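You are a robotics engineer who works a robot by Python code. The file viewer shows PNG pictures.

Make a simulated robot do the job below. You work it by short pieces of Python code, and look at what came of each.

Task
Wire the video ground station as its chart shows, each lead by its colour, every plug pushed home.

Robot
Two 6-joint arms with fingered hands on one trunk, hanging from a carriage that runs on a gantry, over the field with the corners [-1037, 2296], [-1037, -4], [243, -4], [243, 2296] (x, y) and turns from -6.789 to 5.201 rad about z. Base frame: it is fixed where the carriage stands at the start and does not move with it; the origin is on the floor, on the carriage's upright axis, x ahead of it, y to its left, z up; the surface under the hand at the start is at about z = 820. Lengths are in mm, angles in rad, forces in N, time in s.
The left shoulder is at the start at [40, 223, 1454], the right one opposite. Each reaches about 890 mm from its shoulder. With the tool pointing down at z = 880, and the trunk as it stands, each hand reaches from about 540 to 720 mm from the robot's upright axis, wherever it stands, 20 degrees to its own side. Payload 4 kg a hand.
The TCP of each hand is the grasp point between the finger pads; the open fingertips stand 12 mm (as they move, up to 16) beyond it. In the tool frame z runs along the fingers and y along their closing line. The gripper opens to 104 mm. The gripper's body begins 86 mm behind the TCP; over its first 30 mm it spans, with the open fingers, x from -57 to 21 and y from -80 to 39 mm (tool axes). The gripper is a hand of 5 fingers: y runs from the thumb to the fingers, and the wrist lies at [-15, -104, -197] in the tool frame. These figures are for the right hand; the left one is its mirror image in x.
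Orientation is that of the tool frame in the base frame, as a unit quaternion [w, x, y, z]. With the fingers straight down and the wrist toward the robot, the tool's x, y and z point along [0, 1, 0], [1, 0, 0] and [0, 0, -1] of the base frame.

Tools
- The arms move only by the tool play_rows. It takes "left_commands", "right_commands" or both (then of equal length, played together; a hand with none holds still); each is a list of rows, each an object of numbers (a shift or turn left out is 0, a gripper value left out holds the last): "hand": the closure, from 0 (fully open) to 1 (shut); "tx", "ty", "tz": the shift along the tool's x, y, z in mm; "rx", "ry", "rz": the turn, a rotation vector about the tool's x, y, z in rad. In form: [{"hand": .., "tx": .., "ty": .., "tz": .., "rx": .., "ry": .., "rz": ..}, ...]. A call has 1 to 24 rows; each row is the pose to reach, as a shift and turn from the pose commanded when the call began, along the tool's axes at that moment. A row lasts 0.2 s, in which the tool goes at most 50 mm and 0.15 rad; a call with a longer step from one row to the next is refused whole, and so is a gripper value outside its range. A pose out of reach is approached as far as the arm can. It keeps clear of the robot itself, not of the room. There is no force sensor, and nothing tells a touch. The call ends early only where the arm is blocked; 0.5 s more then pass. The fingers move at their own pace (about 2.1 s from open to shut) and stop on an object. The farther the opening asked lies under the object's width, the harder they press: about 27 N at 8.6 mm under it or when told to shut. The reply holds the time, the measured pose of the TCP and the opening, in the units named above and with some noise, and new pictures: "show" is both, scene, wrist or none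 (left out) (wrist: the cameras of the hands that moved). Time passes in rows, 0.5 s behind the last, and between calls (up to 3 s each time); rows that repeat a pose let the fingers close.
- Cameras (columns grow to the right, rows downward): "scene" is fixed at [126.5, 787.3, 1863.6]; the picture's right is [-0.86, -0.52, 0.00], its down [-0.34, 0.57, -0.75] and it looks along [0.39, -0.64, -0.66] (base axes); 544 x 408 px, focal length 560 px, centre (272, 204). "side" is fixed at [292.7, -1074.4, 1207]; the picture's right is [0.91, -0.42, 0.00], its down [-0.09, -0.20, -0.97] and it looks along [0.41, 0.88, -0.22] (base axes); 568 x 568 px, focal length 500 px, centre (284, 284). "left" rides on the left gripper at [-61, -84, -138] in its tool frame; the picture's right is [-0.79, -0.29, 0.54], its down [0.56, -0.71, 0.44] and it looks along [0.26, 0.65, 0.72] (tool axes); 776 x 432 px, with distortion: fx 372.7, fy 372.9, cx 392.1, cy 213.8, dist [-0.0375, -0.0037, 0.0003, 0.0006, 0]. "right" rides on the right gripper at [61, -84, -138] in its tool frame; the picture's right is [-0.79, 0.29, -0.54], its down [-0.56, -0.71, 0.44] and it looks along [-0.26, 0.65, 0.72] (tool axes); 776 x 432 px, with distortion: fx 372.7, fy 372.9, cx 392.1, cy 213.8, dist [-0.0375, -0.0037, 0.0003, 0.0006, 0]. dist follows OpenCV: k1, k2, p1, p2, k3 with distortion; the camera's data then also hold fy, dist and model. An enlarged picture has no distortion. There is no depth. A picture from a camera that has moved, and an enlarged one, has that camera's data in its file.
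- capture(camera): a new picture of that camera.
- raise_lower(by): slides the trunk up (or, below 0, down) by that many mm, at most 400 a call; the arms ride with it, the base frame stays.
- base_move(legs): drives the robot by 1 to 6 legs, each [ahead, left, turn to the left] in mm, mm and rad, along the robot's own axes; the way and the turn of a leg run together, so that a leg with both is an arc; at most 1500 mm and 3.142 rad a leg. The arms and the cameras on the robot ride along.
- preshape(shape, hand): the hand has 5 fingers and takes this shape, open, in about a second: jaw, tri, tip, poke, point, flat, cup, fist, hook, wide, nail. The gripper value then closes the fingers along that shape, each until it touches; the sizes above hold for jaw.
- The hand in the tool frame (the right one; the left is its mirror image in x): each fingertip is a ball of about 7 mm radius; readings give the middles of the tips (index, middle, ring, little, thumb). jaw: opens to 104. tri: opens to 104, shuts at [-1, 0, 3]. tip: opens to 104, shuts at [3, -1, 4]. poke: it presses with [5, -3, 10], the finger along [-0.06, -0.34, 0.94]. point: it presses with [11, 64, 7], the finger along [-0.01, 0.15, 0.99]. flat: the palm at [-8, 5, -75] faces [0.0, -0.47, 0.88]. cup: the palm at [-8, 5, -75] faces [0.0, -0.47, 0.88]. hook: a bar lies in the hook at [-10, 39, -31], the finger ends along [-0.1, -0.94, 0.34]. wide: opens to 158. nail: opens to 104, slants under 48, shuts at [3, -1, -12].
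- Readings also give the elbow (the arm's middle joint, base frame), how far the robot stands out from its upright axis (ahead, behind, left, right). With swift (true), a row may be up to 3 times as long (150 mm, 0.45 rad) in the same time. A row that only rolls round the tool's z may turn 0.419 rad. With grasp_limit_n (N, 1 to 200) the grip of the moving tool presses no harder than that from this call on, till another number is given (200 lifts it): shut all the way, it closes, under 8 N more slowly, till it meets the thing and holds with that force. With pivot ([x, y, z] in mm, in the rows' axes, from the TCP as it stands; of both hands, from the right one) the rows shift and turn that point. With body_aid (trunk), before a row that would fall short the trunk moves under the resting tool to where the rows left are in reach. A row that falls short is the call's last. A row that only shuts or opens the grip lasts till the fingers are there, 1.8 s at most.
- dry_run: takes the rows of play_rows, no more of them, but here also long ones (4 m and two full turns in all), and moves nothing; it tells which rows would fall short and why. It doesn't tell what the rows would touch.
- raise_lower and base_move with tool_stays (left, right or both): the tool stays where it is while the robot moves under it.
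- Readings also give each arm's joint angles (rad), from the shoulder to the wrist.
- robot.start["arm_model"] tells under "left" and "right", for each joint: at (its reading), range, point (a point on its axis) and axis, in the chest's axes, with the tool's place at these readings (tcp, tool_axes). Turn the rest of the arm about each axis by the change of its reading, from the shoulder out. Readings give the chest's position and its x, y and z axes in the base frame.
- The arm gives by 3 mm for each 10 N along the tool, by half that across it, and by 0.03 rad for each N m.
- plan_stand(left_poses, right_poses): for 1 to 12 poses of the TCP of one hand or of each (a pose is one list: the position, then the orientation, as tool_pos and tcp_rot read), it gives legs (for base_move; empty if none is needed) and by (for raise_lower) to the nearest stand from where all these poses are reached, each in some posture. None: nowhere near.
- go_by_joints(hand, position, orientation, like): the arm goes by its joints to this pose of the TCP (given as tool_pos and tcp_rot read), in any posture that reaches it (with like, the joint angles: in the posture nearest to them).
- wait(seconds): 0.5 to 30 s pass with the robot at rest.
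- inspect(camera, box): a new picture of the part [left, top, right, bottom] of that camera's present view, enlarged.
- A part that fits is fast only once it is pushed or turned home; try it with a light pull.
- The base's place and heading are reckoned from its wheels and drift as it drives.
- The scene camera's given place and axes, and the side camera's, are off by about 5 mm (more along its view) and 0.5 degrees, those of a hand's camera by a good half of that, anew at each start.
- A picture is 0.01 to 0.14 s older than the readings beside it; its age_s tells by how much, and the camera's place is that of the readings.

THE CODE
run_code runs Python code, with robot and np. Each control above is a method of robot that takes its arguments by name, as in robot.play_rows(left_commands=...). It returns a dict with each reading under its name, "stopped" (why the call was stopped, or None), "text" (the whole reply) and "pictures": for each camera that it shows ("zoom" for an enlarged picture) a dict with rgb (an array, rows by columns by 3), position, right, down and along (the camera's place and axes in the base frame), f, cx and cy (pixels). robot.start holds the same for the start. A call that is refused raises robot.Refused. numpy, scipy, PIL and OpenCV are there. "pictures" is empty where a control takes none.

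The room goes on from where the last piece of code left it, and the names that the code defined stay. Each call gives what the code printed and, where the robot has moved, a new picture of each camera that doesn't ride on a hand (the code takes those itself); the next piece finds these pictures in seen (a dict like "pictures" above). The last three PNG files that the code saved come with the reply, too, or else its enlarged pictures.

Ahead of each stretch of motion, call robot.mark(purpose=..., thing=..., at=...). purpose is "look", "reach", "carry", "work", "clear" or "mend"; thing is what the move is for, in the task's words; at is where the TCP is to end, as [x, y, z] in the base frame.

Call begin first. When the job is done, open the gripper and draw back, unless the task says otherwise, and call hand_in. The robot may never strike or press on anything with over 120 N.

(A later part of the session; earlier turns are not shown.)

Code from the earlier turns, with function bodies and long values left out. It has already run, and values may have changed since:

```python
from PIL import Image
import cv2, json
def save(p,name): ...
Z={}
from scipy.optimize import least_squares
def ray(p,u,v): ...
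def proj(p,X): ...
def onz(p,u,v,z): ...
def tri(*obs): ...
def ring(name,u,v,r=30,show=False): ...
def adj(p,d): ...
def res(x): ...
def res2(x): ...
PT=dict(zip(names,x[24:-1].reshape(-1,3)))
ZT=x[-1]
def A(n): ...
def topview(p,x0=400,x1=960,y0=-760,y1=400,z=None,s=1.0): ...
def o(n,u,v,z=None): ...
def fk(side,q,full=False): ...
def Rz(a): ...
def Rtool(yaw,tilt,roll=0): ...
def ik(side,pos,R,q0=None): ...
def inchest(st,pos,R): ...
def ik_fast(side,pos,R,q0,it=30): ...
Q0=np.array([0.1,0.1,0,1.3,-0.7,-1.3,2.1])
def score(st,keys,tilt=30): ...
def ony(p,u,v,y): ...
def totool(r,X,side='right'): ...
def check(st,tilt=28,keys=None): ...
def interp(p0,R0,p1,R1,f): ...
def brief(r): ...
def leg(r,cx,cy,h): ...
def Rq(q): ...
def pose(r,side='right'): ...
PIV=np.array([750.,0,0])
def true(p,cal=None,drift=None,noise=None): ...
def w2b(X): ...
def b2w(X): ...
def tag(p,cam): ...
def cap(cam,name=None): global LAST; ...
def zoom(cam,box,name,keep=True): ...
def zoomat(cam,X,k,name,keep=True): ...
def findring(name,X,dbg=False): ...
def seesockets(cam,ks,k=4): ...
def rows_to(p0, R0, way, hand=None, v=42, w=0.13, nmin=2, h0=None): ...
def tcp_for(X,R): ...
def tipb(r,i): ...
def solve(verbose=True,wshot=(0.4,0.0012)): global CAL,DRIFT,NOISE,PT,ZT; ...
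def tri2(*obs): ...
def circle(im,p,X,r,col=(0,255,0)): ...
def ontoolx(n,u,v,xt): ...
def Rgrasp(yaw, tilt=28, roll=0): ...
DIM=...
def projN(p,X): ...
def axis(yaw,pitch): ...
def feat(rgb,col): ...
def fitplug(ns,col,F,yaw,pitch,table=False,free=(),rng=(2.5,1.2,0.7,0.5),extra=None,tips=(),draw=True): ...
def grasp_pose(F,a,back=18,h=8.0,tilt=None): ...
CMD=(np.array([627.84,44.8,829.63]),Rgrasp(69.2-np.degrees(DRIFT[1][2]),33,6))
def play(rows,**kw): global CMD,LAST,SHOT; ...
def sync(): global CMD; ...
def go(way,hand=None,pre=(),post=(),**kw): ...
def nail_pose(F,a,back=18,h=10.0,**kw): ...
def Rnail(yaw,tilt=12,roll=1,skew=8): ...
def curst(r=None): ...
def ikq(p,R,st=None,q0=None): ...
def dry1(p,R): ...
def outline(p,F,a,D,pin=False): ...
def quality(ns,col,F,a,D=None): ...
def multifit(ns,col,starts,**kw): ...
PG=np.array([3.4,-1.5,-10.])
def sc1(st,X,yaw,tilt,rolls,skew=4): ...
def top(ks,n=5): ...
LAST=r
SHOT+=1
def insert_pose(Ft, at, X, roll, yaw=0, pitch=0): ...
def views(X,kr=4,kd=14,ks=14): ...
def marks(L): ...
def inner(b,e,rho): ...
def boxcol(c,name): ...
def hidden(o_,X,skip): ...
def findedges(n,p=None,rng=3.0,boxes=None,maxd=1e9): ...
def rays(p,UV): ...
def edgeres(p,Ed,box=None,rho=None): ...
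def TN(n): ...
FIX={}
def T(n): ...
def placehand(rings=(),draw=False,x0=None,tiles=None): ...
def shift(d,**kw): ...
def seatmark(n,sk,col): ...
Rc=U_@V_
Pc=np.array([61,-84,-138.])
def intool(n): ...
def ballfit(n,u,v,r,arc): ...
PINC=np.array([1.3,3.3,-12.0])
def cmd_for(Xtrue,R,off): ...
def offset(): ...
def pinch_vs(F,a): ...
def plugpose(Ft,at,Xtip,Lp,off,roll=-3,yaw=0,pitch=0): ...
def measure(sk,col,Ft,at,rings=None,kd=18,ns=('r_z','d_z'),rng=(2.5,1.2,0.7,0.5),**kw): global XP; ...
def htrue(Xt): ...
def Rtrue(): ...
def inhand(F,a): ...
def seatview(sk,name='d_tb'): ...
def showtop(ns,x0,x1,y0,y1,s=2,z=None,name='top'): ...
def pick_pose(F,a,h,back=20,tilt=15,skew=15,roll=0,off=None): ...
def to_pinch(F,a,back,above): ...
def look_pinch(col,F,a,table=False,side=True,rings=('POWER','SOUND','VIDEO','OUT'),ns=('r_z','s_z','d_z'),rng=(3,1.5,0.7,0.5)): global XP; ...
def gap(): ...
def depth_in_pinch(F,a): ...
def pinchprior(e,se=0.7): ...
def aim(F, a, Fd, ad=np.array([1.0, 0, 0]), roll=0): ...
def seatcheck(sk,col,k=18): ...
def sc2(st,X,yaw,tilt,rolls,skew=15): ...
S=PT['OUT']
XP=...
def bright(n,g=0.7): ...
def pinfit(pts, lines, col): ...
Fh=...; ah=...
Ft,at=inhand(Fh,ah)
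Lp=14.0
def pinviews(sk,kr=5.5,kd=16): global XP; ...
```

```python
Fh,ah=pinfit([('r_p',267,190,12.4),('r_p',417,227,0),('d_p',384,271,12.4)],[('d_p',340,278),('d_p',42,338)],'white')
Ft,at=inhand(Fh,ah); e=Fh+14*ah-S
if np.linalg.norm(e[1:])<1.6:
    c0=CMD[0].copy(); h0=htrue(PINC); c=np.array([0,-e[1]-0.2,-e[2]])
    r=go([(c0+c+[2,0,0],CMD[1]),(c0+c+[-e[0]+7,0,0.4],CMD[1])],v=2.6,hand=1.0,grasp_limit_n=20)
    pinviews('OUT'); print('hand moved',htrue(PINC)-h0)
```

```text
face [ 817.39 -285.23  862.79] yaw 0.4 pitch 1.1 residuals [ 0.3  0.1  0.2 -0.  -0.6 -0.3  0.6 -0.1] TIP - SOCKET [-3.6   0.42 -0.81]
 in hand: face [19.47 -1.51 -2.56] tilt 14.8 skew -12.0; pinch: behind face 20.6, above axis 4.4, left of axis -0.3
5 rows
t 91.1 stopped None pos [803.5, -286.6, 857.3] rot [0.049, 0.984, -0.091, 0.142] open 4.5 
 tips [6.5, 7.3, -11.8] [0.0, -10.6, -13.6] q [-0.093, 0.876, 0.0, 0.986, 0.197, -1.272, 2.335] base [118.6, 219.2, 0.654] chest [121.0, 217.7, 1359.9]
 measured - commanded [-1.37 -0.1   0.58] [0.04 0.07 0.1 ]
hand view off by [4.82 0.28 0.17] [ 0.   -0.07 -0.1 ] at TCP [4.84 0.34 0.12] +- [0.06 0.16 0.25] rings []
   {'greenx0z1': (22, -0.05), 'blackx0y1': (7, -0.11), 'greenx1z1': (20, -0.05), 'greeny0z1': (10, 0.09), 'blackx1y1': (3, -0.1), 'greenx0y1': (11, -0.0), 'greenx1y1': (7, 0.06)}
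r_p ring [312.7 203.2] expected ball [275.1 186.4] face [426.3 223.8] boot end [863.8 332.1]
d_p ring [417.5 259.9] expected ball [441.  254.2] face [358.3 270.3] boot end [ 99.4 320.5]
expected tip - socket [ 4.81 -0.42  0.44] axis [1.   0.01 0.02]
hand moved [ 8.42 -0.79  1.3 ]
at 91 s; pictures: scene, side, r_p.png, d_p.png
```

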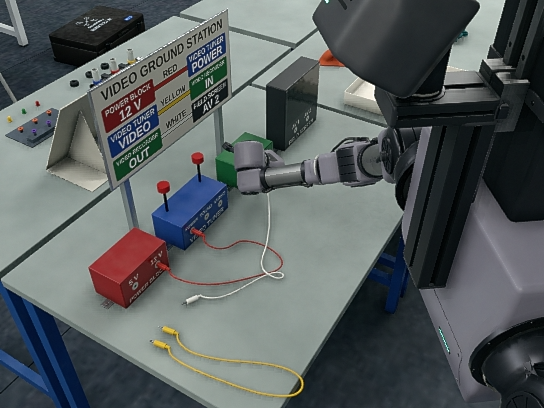

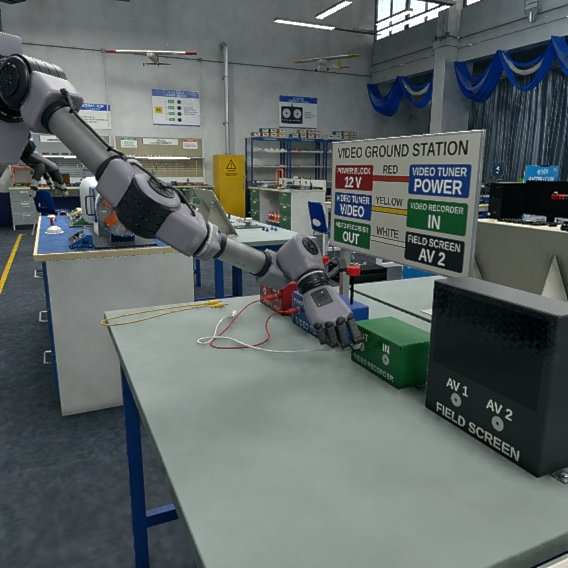

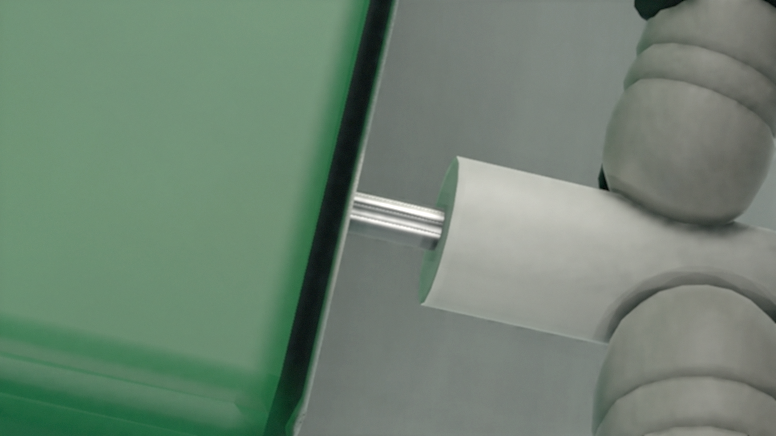

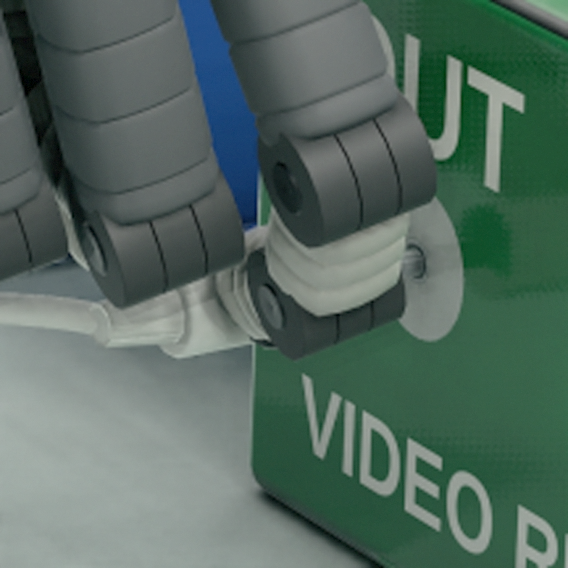

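```python
h0=htrue(PINC)
r=go([(CMD[0]+[13,0,0.3],CMD[1])],v=2.8)
placehand(x0=XP); print('hand moved',htrue(PINC)-h0,'pinch to socket',htrue(PINC)-S); seatview('OUT'); zoomat('right',htrue(PINC),4,'r_p')
```

```text
6 rows
t 92.5 stopped None pos [810.4, -288.1, 854.9] rot [0.051, 0.984, -0.094, 0.139] open 4.3 
 tips [6.5, 7.3, -11.8] [-2.4, -9.8, -13.8] q [-0.017, 0.857, 0.0, 0.908, 0.161, -1.257, 2.295] base [118.6, 219.2, 0.654] chest [118.2, 215.5, 1361.1]
 measured - commanded [-7.47 -1.6  -2.12] [-0.11  0.41 -0.29]
hand view off by [4.45 0.1  0.63] [-0.04 -0.08 -0.19] at TCP [4.35 0.11 0.65] +- [0.14 0.15 0.41] rings []
   {'greenx0z1': (23, -0.2), 'blackx0y1': (8, -0.06), 'greenx1z1': (23, -0.04), 'greeny0z1': (9, 0.13), 'blackx1y1': (3, -0.11), 'greenx0y1': (3, -0.02), 'greenx1y1': (9, 0.03)}
hand moved [ 7.12 -0.35 -1.15] pinch to socket [-22.7   -1.33   3.12]
at 93 s; pictures: scene, side, d_tb.png, r_p.png
```

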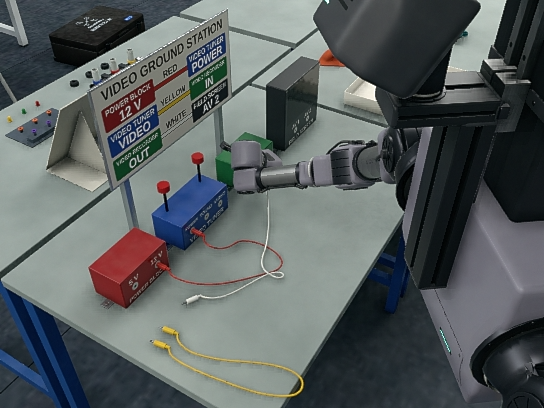

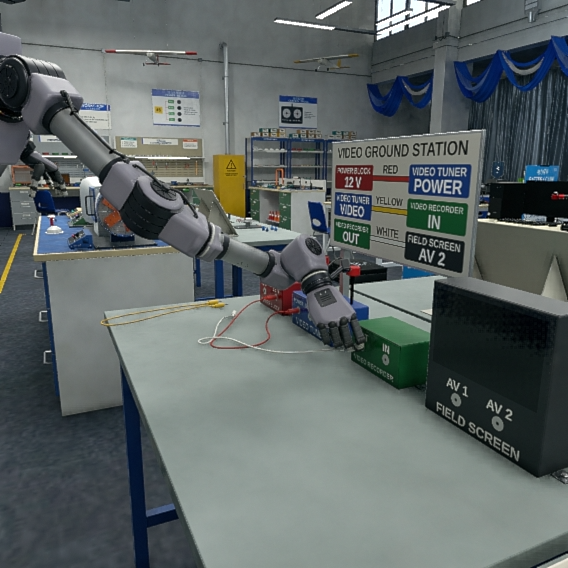

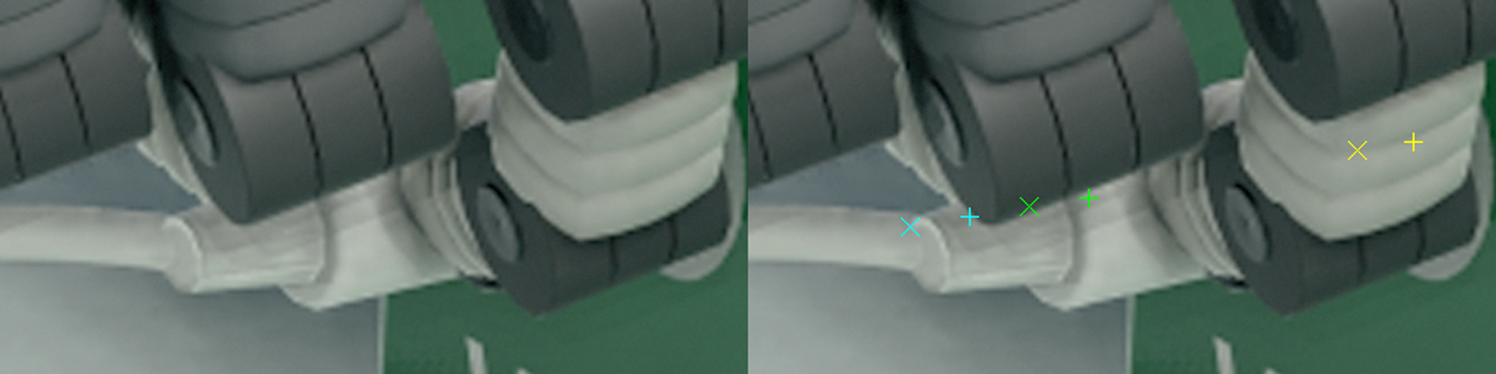

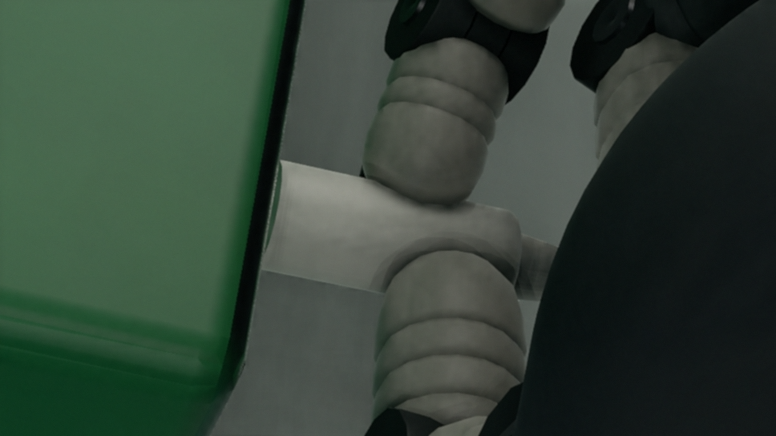

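```python
h0=htrue(PINC); c0=CMD[0].copy()
r=go([(c0+[1.5,1.3,1.4],CMD[1]),(c0+[6.5,1.4,1.6],CMD[1])],v=2.2)
placehand(x0=XP); print('hand moved',htrue(PINC)-h0,'pinch to socket',htrue(PINC)-S); seatview('OUT'); zoomat('right',htrue(PINC),4,'r_p')
```

```text
4 rows
t 93.5 stopped None pos [815.6, -286.1, 856.5] rot [0.051, 0.984, -0.094, 0.139] open 4.2 
 tips [6.5, 7.3, -11.8] [-2.4, -9.8, -13.8] q [0.024, 0.848, 0.0, 0.867, 0.143, -1.248, 2.272] base [118.6, 219.2, 0.654] chest [117.8, 215.5, 1361.1]
 measured - commanded [-8.77 -1.   -2.12] [-0.11  0.41 -0.29]
hand view off by [3.67 0.29 0.08] [-0.1  -0.01 -0.13] at TCP [3.48 0.13 0.23] +- [0.11 0.12 0.34] rings []
   {'greenx0z1': (21, -0.05), 'blackx0y1': (10, -0.04), 'greenx1z1': (26, -0.02), 'greeny0z1': (7, 0.11), 'blackx1y1': (4, -0.1), 'greenx0y1': (5, -0.02), 'greenx1y1': (11, 0.05)}
hand moved [5.36 1.05 1.41] pinch to socket [-17.34  -0.28   4.52]
at 93 s; pictures: scene, side, d_tb.png, r_p.png
```

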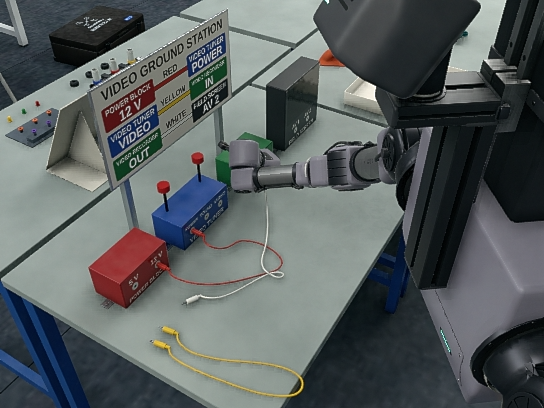

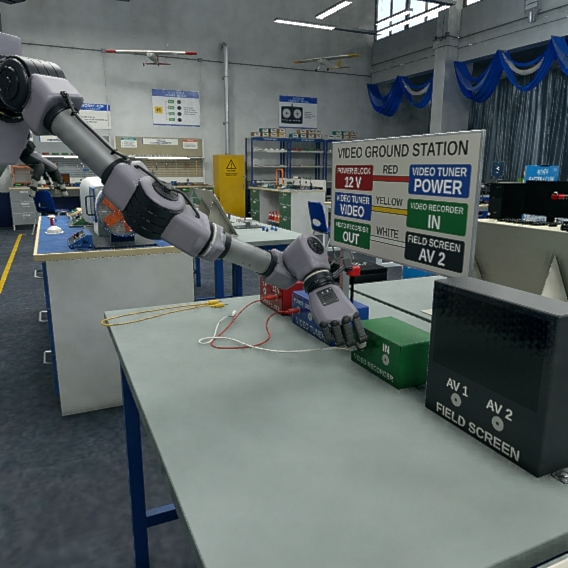

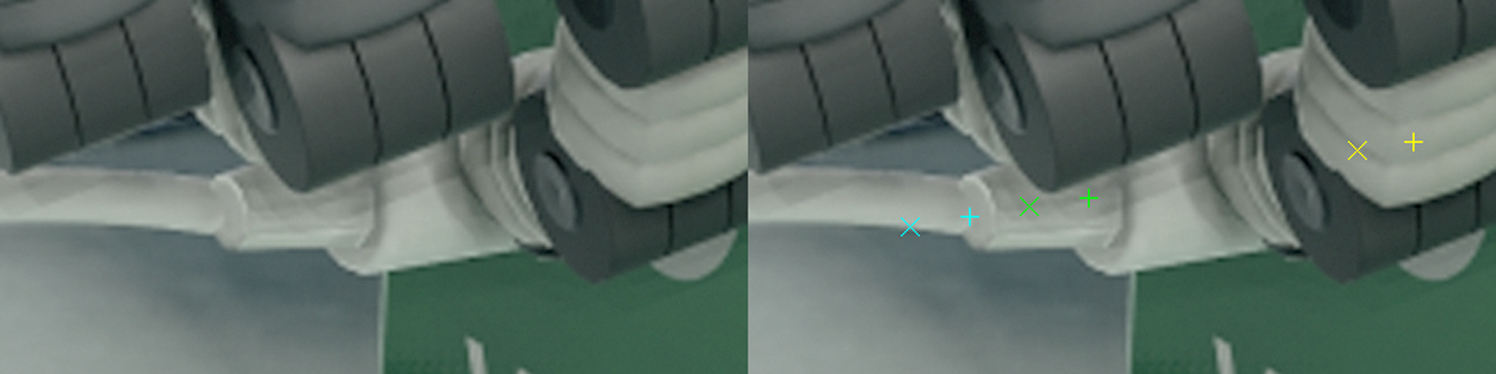

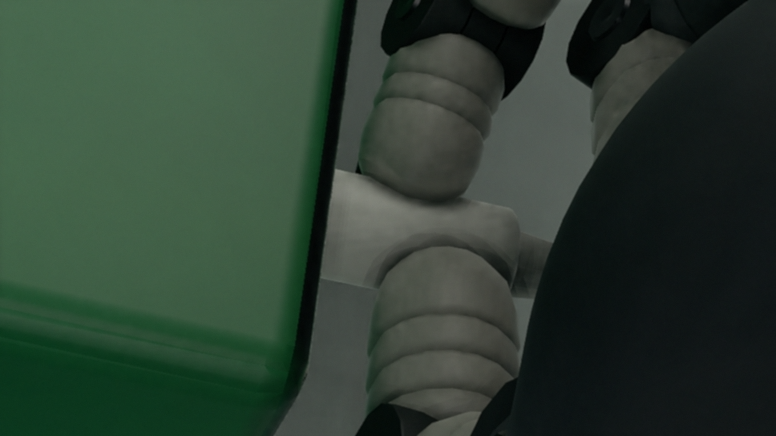

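```python
h0=htrue(PINC)
r=go([(CMD[0]+[1.6,0,0],CMD[1])],nmin=1)
seatview('OUT','d_ta')
r=go([(CMD[0]+[-15.0,-1.0,-2.2],CMD[1])],v=4)
placehand(x0=XP); print('hand moved',htrue(PINC)-h0,'pinch to socket',htrue(PINC)-S); seatview('OUT')
```

```text
1 rows
t 94.1 stopped None pos [815.9, -287.2, 855.5] rot [0.051, 0.984, -0.095, 0.14] open 4.6 
 tips [6.5, 7.3, -11.8] [-2.4, -9.8, -13.8] q [0.038, 0.845, 0.0, 0.852, 0.134, -1.243, 2.265] base [118.6, 219.2, 0.654] chest [119.6, 217.3, 1361.6]
 measured - commanded [-10.07  -2.1   -3.12] [-0.1   0.29 -0.39]
5 rows
t 95.4 stopped None pos [814.3, -284.9, 858.1] rot [0.049, 0.984, -0.091, 0.144] open 2.8 
 tips [6.5, 8.6, -10.4] [-2.2, -11.4, -13.4] q [-0.037, 0.862, 0.0, 0.93, 0.169, -1.258, 2.304] base [118.8, 219.2, 0.656] chest [122.6, 216.4, 1361.2]
 measured - commanded [3.33 1.2  1.68] [ 0.02 -0.16  0.11]
hand view off by [5.09 1.41 0.01] [-0.09  0.02 -0.15] at TCP [4.81 1.27 0.16] +- [0.11 0.12 0.34] rings []
   {'greenx0z1': (21, -0.1), 'blackx0y1': (11, -0.04), 'greenx1z1': (26, -0.03), 'greeny0z1': (8, 0.14), 'blackx1y1': (4, -0.11), 'greenx0y1': (5, 0.01), 'greenx1y1': (11, 0.02)}
hand moved [-0.58  1.05  1.56] pinch to socket [-17.91   0.77   6.08]
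at 95 s; pictures: scene, side, d_ta.png, d_tb.png
```

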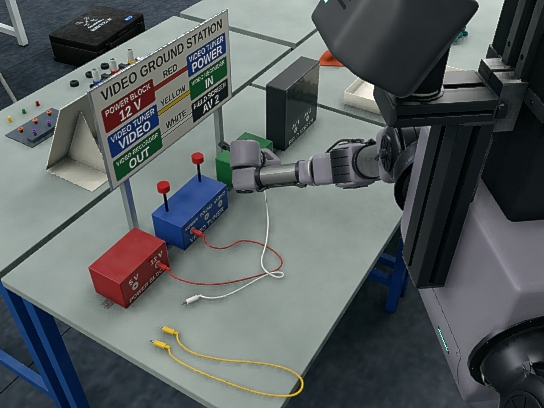

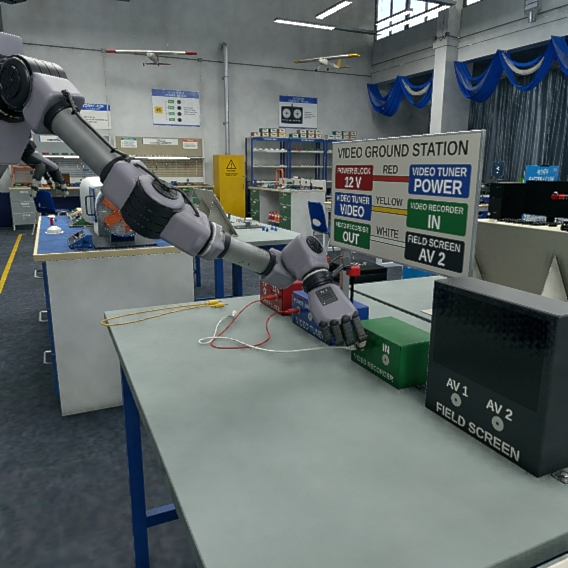

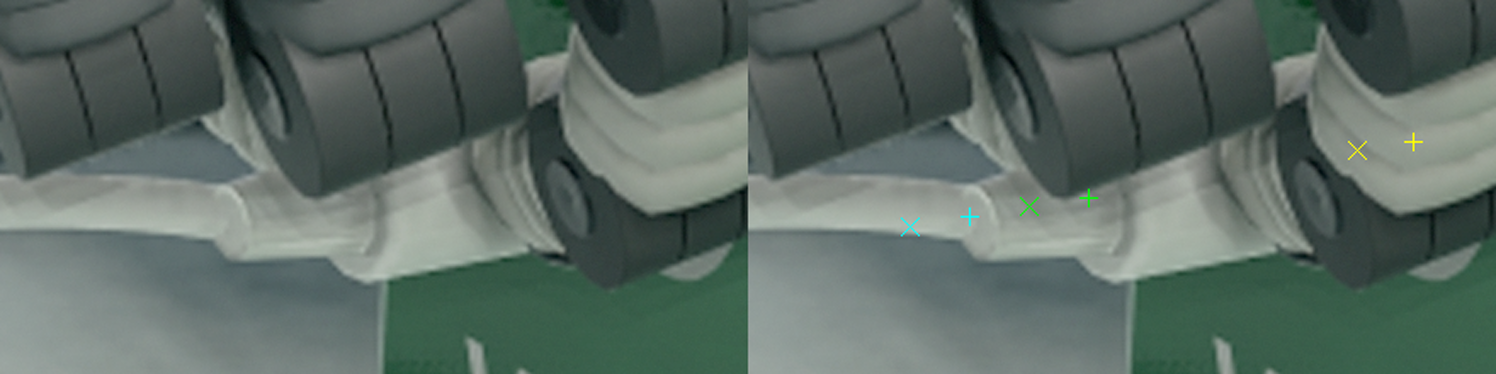

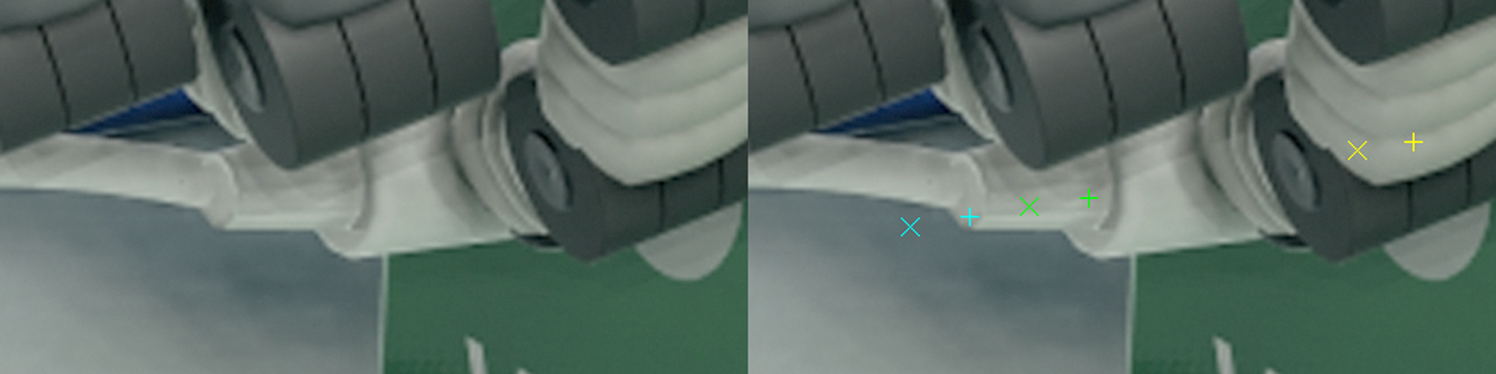

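```python
robot.mark(purpose='clear',thing='white plug in recorder OUT',at=(CMD[0]+[-25,12,48]).tolist())
c0=CMD[0].copy(); R0=CMD[1]; d0=R0.T@np.array([2.5,0.6,0.3])
pre=[dict(tx=d0[0],ty=d0[1],tz=d0[2],hand=0.79)]*2
r=go([(c0+[1,0,10],R0),(c0+[-25,12,48],R0)],hand=0.79,pre=pre,v=18)
seatcheck('OUT','white',16)
zoomat('scene',[735,160,826],9,'s_z',False); zoomat('side',[735,160,826],14,'d_z',False)
Fa=onz(T('s_w'),103,273,825.9); Ba=onz(T('s_w'),135,259,825.9); d=Fa-Ba; print(Fa,Ba)
Fr,ar=fitplug(['s_z'],'white',Fa,np.degrees(np.arctan2(d[1],d[0])),0,table=True,rng=(3,2,1,0.5)); ar=axis(np.arctan2(ar[1],ar[0]),0)
zoomat('scene',[680,60,826],3,'s_w2',False); showtop(['s_w2'],520,850,-150,250,s=2,z=ZT+2.5)
```

```text
6 rows
t 97.1 stopped None pos [786.4, -274.2, 904.3] rot [0.05, 0.984, -0.091, 0.144] open 21.4 
 tips [6.9, 17.1, -11.3] [-0.5, -18.1, -13.3] q [-0.396, 1.08, 0.0, 1.34, 0.433, -1.4, 2.541] base [118.7, 219.2, 0.654] chest [120.7, 217.3, 1362.4]
 measured - commanded [ 0.43 -0.1  -0.12] [-0.1  -0.15  0.1 ]
[725.14 167.09 825.9 ] [712.2  142.88 825.9 ]
white face [725.97 168.04 825.83] yaw 62.6 pitch 0.0 {} tip [732.42 180.47 825.83] used [57] inl 50 sd [0.09 0.09 0.1 ] [0.28 0.17]
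at 97 s; pictures: scene, side, seat_OUT.png, s_z.png, top.png
```

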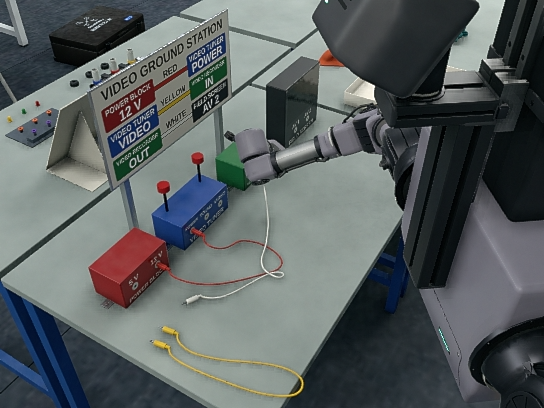

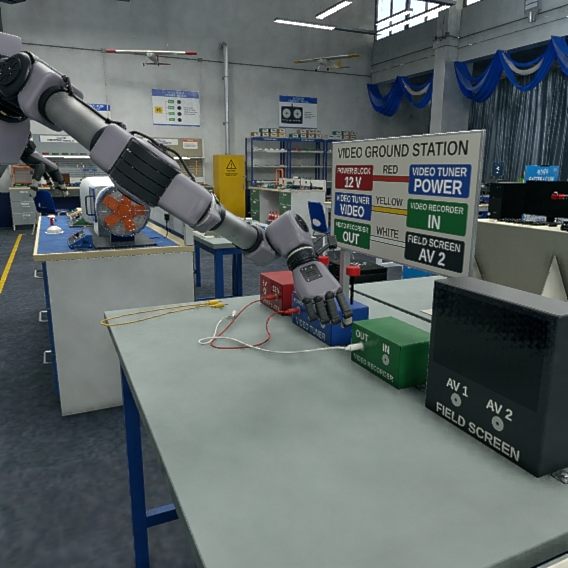

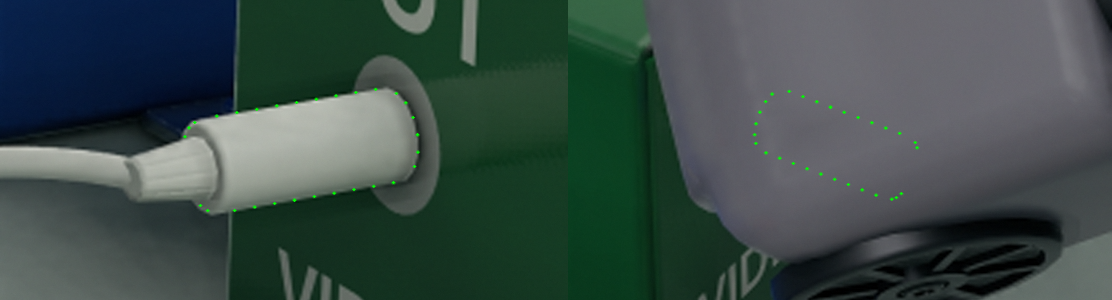

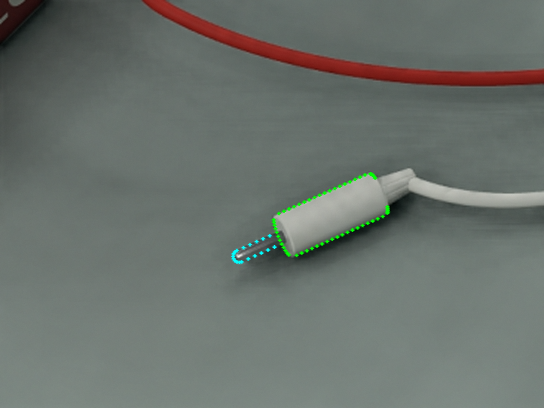

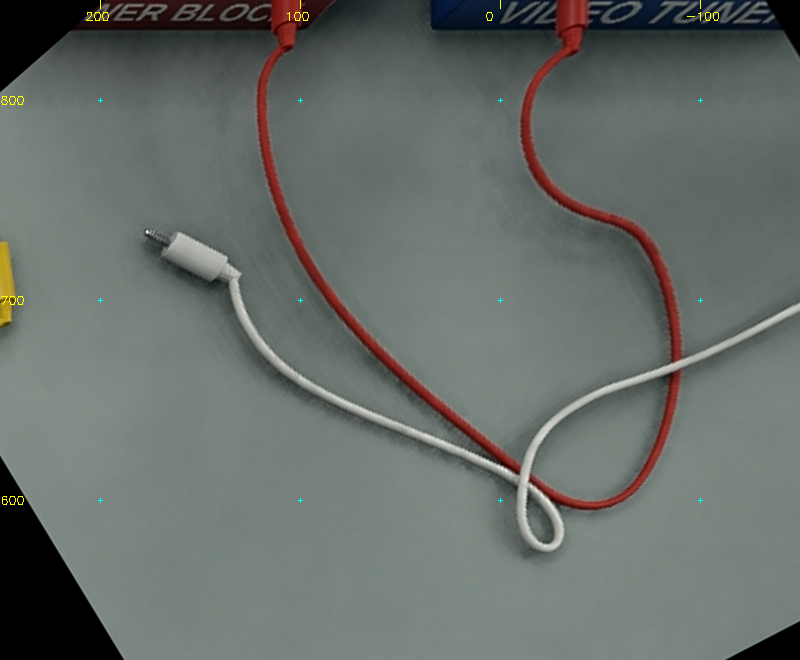

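```python
cap('scene','s'); cap('side','d'); cap('right','r')
```

```text
at 97 s; pictures: s.png, d.png, r.png
```

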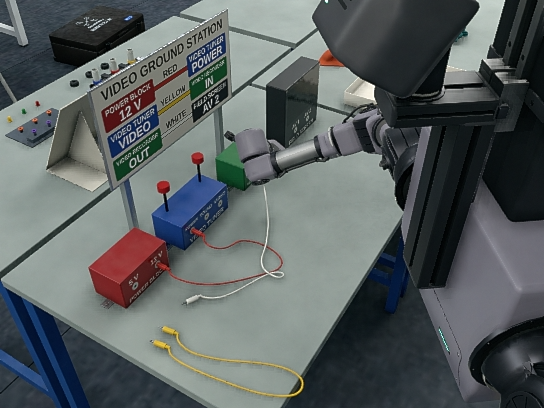

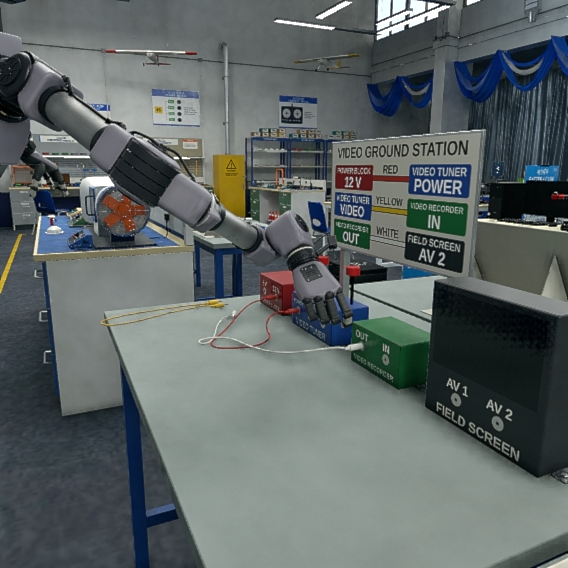

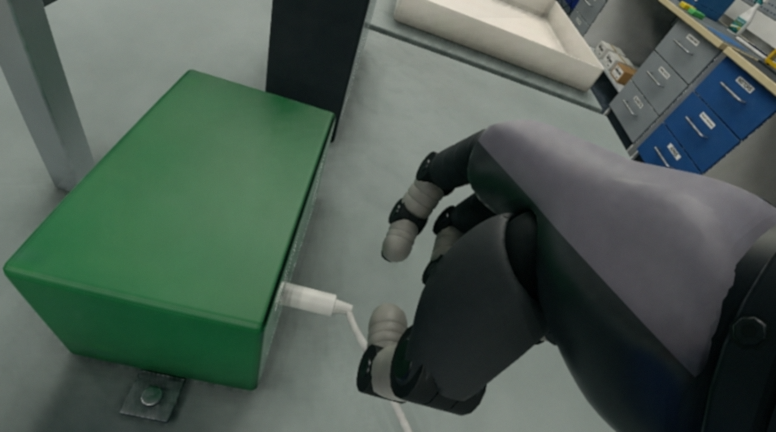

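```python
print(PG,Q0,PIV,Pc,Rc)
print(robot.start['arm_model']['right'])
zoomat('scene',Fr-15*ar,6,'s_z'); zoomat('side',Fr-15*ar,8,'d_z')
```

```text
[  3.4  -1.5 -10. ] [ 0.1  0.1  0.   1.3 -0.7 -1.3  2.1] [750.   0.   0.] [  61.  -84. -138.] [[-0.79  0.29 -0.54]
 [-0.56 -0.71  0.44]
 [-0.26  0.65  0.72]]
{'at': [0.33528, -0.20141, 0.0, 1.42995, -0.21293, -1.12242, 0.03124], 'range': [[-1.15192, 2.96706], [-0.40143, 2.56563], [0.0, 0.0], [0.03491, 2.51327], [-2.86234, 2.86234], [-2.00713, 2.00713], [-3.00197, 3.00197]], 'point': [[40.0, -152.3, 0.0], [40.0, -223.0, 0.0], [73.3, -202.3, -95.5], [179.5, -154.1, -308.4], [282.1, -145.4, -318.2], [489.5, -202.0, -275.9], [522.6, -202.0, -319.8]], 'axis': [[0.0, -1.0, 0.0], [-0.9443, 0.0, -0.3291], [0.0, 0.0, 0.0], [0.0658, -0.9798, -0.189], [0.9802, 0.0281, 0.1959], [0.0249, -0.9995, 0.0186], [0.6018, 0.0001, -0.7986]], 'slides': [False, False, False, False, False, False, False], 'tcp': [594.0, -187.0, -473.1], 'tool_axes': [[0.0, 1.0, 0.0001], [1.0, 0.0, 0.0], [0.0, 0.0001, -1.0]]}
at 97 s; pictures: s_z.png, d_z.png
```

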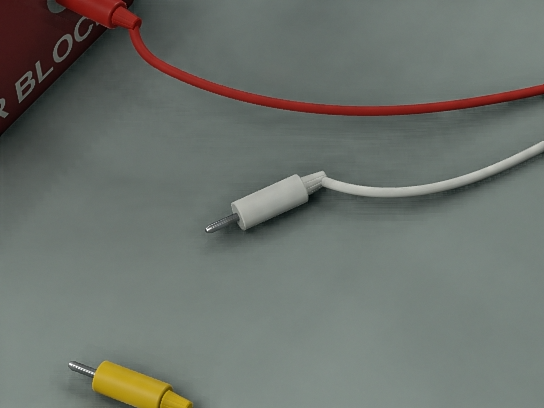

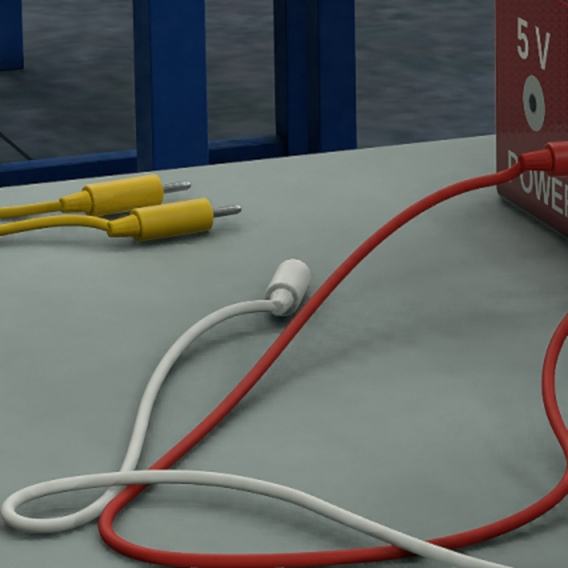

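```python
placehand(x0=XP,rings=[]); XP=FIX[('r',SHOT)].copy()
C=htrue([-5,0,-50])
zoomat('side',C,5.5,'d_h',False); zoomat('scene',C,7,'s_h',False); zoom('right',[330,100,700,432],'r_h',False)
for n in ('d_h','s_h','r_h'):
    im=np.clip((Z[n]['rgb']/255.)**0.6*255*1.1,0,255).astype('u1')
    for t in LAST['right_fingertips']:
        q=proj(T(n),htrue(t)); cv2.circle(im,(int(q[0]),int(q[1])),3,(0,255,0),-1)
    Image.fromarray(cv2.resize(im,None,fx=1.5,fy=1.5,interpolation=cv2.INTER_CUBIC)).save(n+'.png')
print(Rtrue(),htrue([0,0,0]))
```

```text
hand view off by [ 4.55 -0.93 -0.49] [ 0.   -0.08 -0.06] at TCP [ 4.67 -0.89 -0.54] +- [0.32 0.19 0.67] rings []
   {'greenx1z1': (22, -0.0), 'greeny0z1': (13, 0.02), 'greenx0y0': (1, -2.01), 'blackx1y1': (11, 0.0), 'greenx1y1': (11, 0.0)}
[[ 0.94 -0.19  0.28]
 [-0.16 -0.98 -0.13]
 [ 0.29  0.07 -0.95]] [ 790.36 -272.33  904.36]
at 97 s; pictures: d_h.png, s_h.png, r_h.png
```

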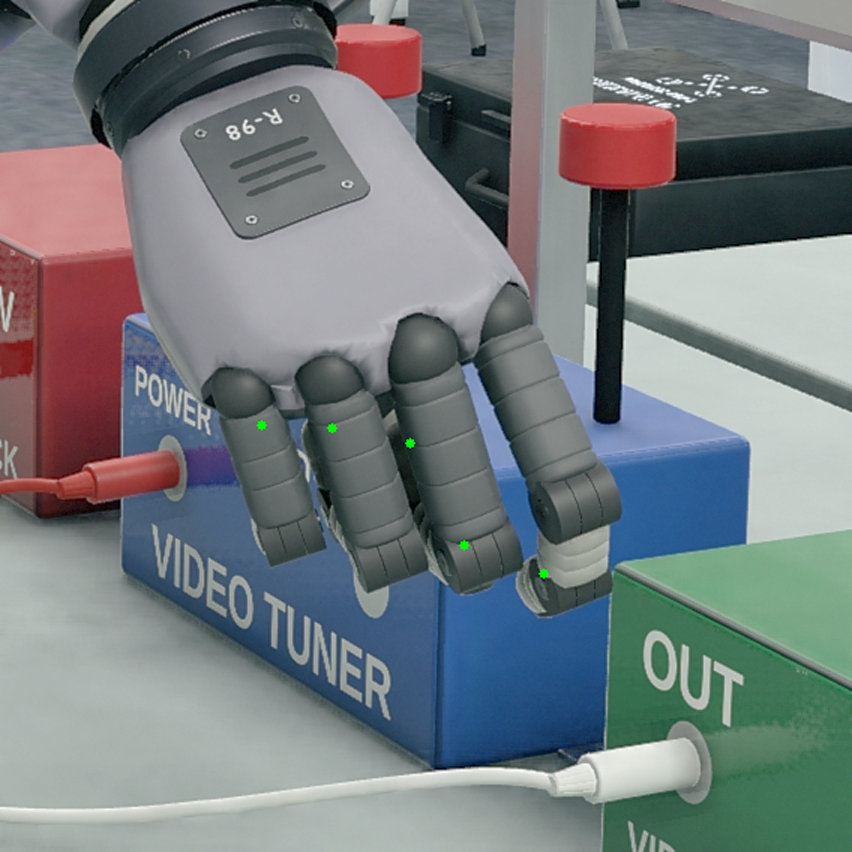

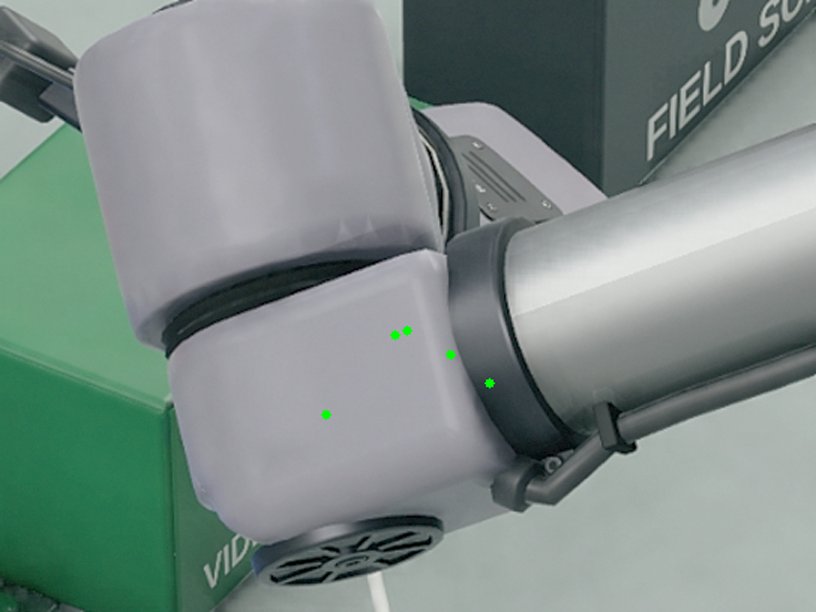

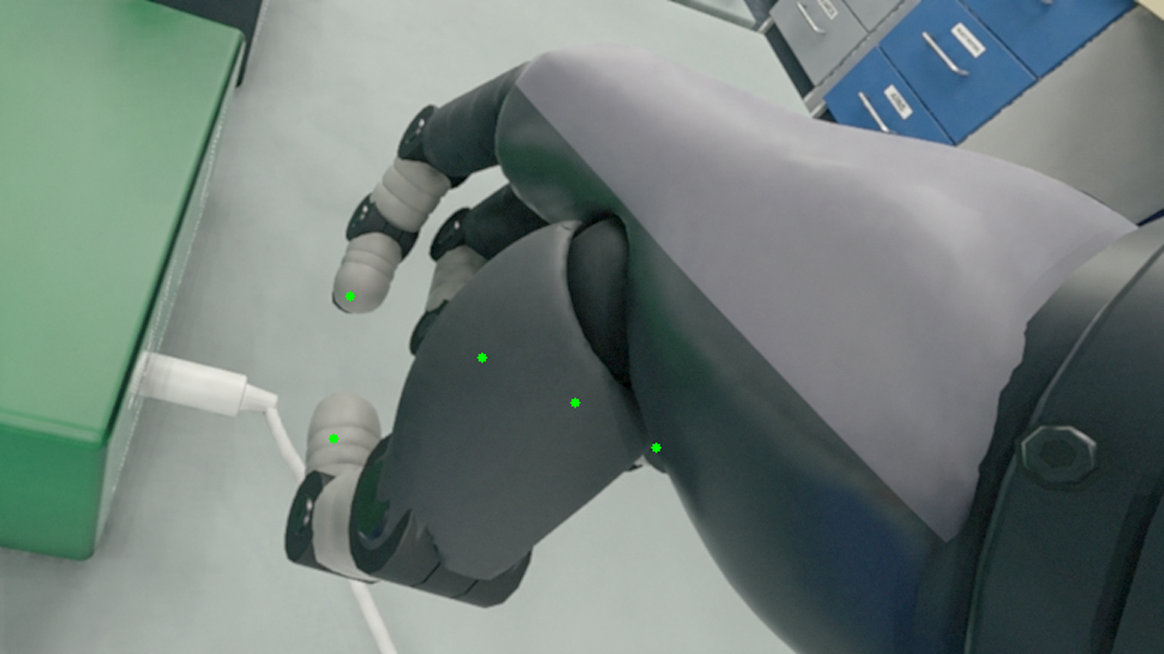

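```python
def ontx(n,u,v,x,k=0):
    o_,d=ray(T(n),u,v); R=Rtrue(); o_=R.T@(o_-htrue([0,0,0])); d=R.T@d
    return o_+d*(x-o_[k])/d[k]
zoom('right',[400,150,530,320],'r_f',False)
im=np.clip((Z['r_f']['rgb']/255.)**0.5*255*1.1,0,255).astype('u1'); print(im.shape); Image.fromarray(cv2.resize(im,None,fx=1.5,fy=1.5,interpolation=cv2.INTER_CUBIC)).save('r_f.png')
print('middle PIP cap',ontx('r_h',452/1.5,232/1.5,-2),'DIP',ontx('r_h',424/1.5,330/1.5,-2),'low',ontx('r_h',411/1.5,345/1.5,-2),ontx('r_h',431/1.5,252/1.5,-2))
print('side PIP cap',ontx('d_h',443/1.5,562/1.5,-18), 'ring',ontx('d_h',345/1.5,548/1.5,-36))
Cc=htrue([65,-86,-145])
zoomat('side',Cc,12,'d_c',False); zoomat('scene',Cc,14,'s_c',False)
for n in ('d_c','s_c'):
    im=np.clip((Z[n]['rgb']/255.)**0.6*255*1.1,0,255).astype('u1')
    for t,c in [([61,-84,-138],(0,255,0)),([82,-92,-151],(255,0,0))]:
        q=proj(T(n),htrue(t)); cv2.circle(im,(int(q[0]),int(q[1])),3,c,-1)
    Image.fromarray(cv2.resize(im,None,fx=1.5,fy=1.5,interpolation=cv2.INTER_CUBIC)).save(n+'.png')
```

```text
(436, 776, 3)
middle PIP cap [ -2.    31.28 -35.64] DIP [ -2.     2.66 -35.16] low [ -2.     0.17 -31.56] [ -2.    28.79 -28.49]
side PIP cap [-18.    26.41 -26.38] ring [-36.    12.62 -33.59]
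at 97 s; pictures: r_f.png, d_c.png, s_c.png
```

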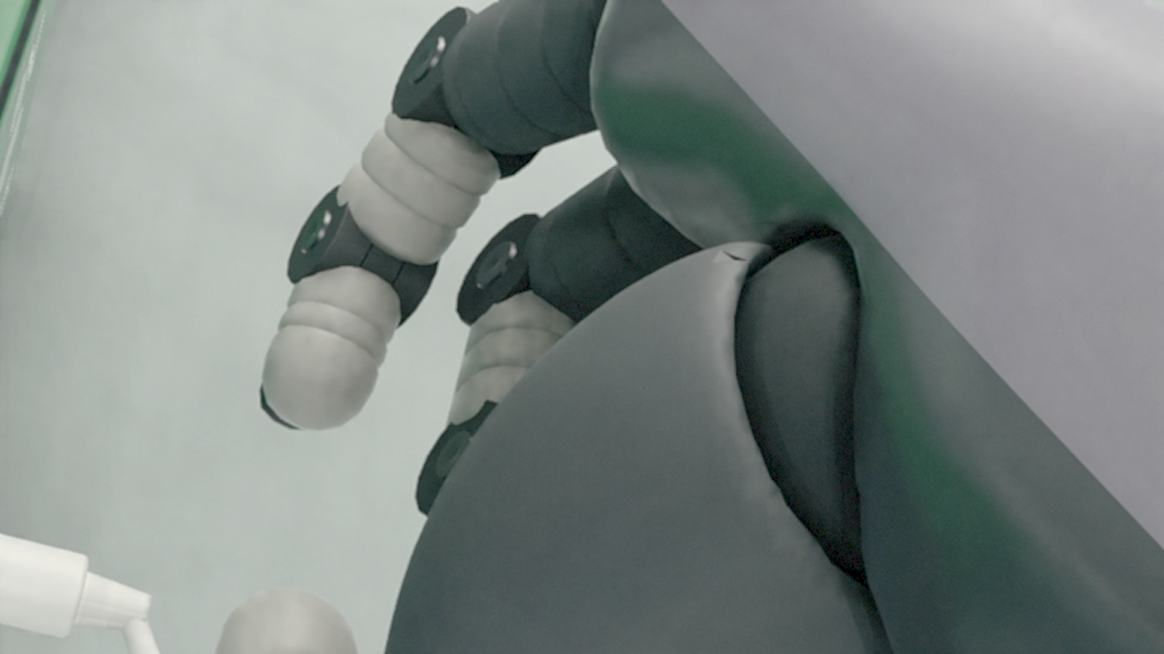

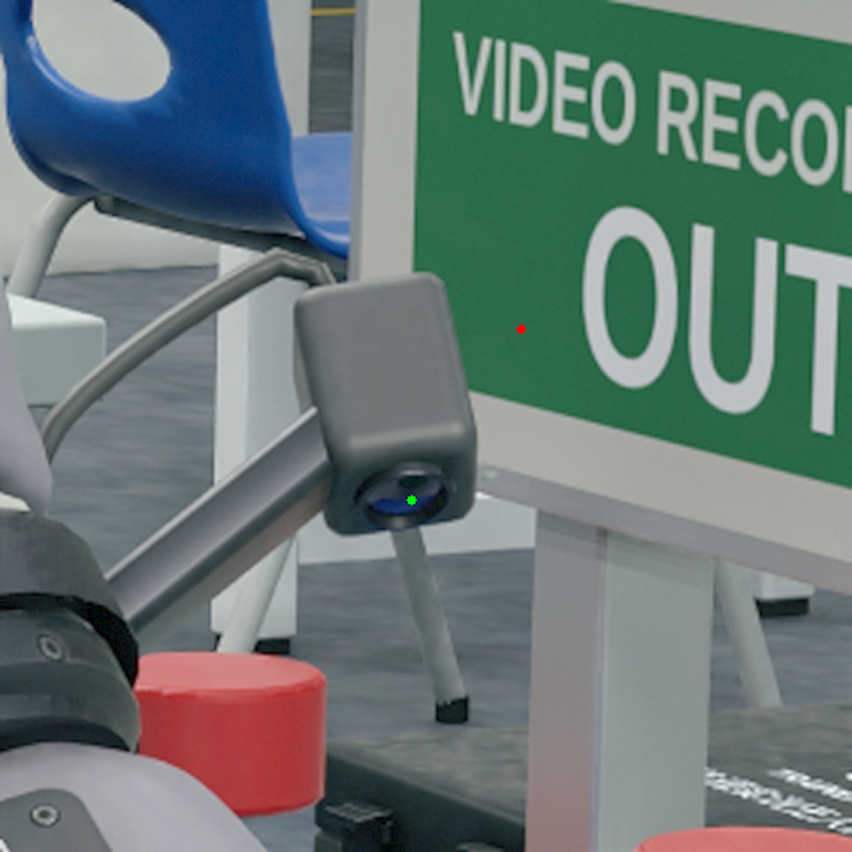

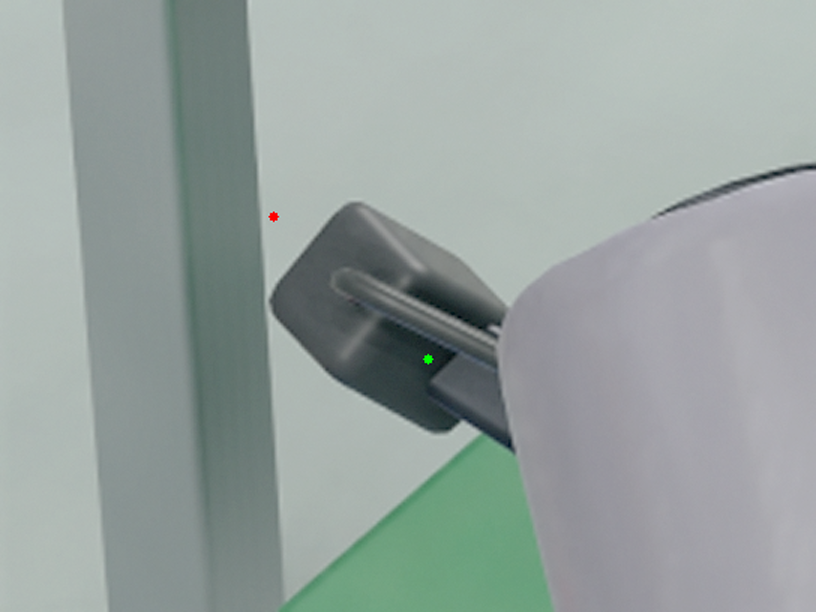

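```python
pi=intool('rt0'); Mc=np.array([pi['right'],pi['down'],pi['along']]); print(pi['position'],Mc)
def camcorners(w=11.5,h=11.5,l0=2,l1=36): return np.array([pi['position']+Mc.T@[a*w,b*h,-l] for a in (-1,1) for b in (-1,1) for l in (l0,l1)])
def drawbox(n,Cs,name):
    im=cv2.resize(np.clip((Z[n]['rgb']/255.)**0.6*255*1.1,0,255).astype('u1'),None,fx=1.5,fy=1.5,interpolation=cv2.INTER_CUBIC); Q=[proj(T(n),htrue(c))*1.5 for c in Cs]
    for i in range(8):
        for j in range(i):
            if bin(i^j).count('1')==1: cv2.line(im,tuple(Q[i].astype(int).tolist()),tuple(Q[j].astype(int).tolist()),(0,255,0),1,cv2.LINE_AA)
    Image.fromarray(im).save(name+'.png')
Cs=camcorners(); drawbox('d_c',Cs,'d_c'); drawbox('s_c',Cs,'s_c'); print(Cs)
for hw in (7,8,9,10):
  for x0 in (-8,-10,-12,-14):
    print(hw,x0,ontx('r_f',497/1.5,268/1.5,x0+hw).round(1),ontx('d_h',443/1.5,562/1.5,x0-hw).round(1),'DIP',ontx('r_f',452/1.5,455/1.5,x0+hw).round(1))
```

```text
[  60.75  -81.79 -143.72] [[-0.79  0.29 -0.54]
 [-0.56 -0.71  0.44]
 [-0.26  0.65  0.72]]
[[  76.75  -78.26 -143.96]
 [  85.48 -100.25 -168.39]
 [  63.96  -94.51 -133.9 ]
 [  72.69 -116.5  -158.33]
 [  58.57  -71.66 -156.41]
 [  67.3   -93.64 -180.83]
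 [  45.78  -87.91 -146.35]
 [  54.51 -109.9  -170.77]]
7 -8 [ -1.   29.5 -36.3] [-15.   14.6 -22.3] DIP [ -1.    2.  -37.6]
7 -10 [ -3.   33.1 -32.8] [-17.   22.5 -25. ] DIP [ -3.    4.7 -34.2]
7 -12 [ -5.   36.8 -29.4] [-19.   30.3 -27.7] DIP [ -5.    7.4 -30.8]
7 -14 [ -7.   40.4 -25.9] [-21.   38.2 -30.4] DIP [ -7.   10.1 -27.3]
8 -8 [  0.   27.7 -38.1] [-16.   18.5 -23.7] DIP [ -0.    0.6 -39.4]
8 -10 [ -2.   31.3 -34.6] [-18.   26.4 -26.4] DIP [ -2.    3.3 -35.9]
8 -12 [ -4.   34.9 -31.1] [-20.   34.3 -29.1] DIP [ -4.    6.1 -32.5]
8 -14 [ -6.   38.6 -27.6] [-22.   42.2 -31.8] DIP [ -6.    8.8 -29.1]
9 -8 [  1.   25.9 -39.8] [-17.   22.5 -25. ] DIP [  1.   -0.7 -41.1]
9 -10 [ -1.   29.5 -36.3] [-19.   30.3 -27.7] DIP [ -1.    2.  -37.6]
9 -12 [ -3.   33.1 -32.8] [-21.   38.2 -30.4] DIP [ -3.    4.7 -34.2]
9 -14 [ -5.   36.8 -29.4] [-23.   46.1 -33.1] DIP [ -5.    7.4 -30.8]
10 -8 [  2.   24.1 -41.5] [-18.   26.4 -26.4] DIP [  2.   -2.1 -42.8]
10 -10 [  0.   27.7 -38.1] [-20.   34.3 -29.1] DIP [ -0.    0.6 -39.4]
10 -12 [ -2.   31.3 -34.6] [-22.   42.2 -31.8] DIP [ -2.    3.3 -35.9]
10 -14 [ -4.   34.9 -31.1] [-24.   50.  -34.5] DIP [ -4.    6.1 -32.5]
at 97 s; pictures: d_c.png, s_c.png
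```

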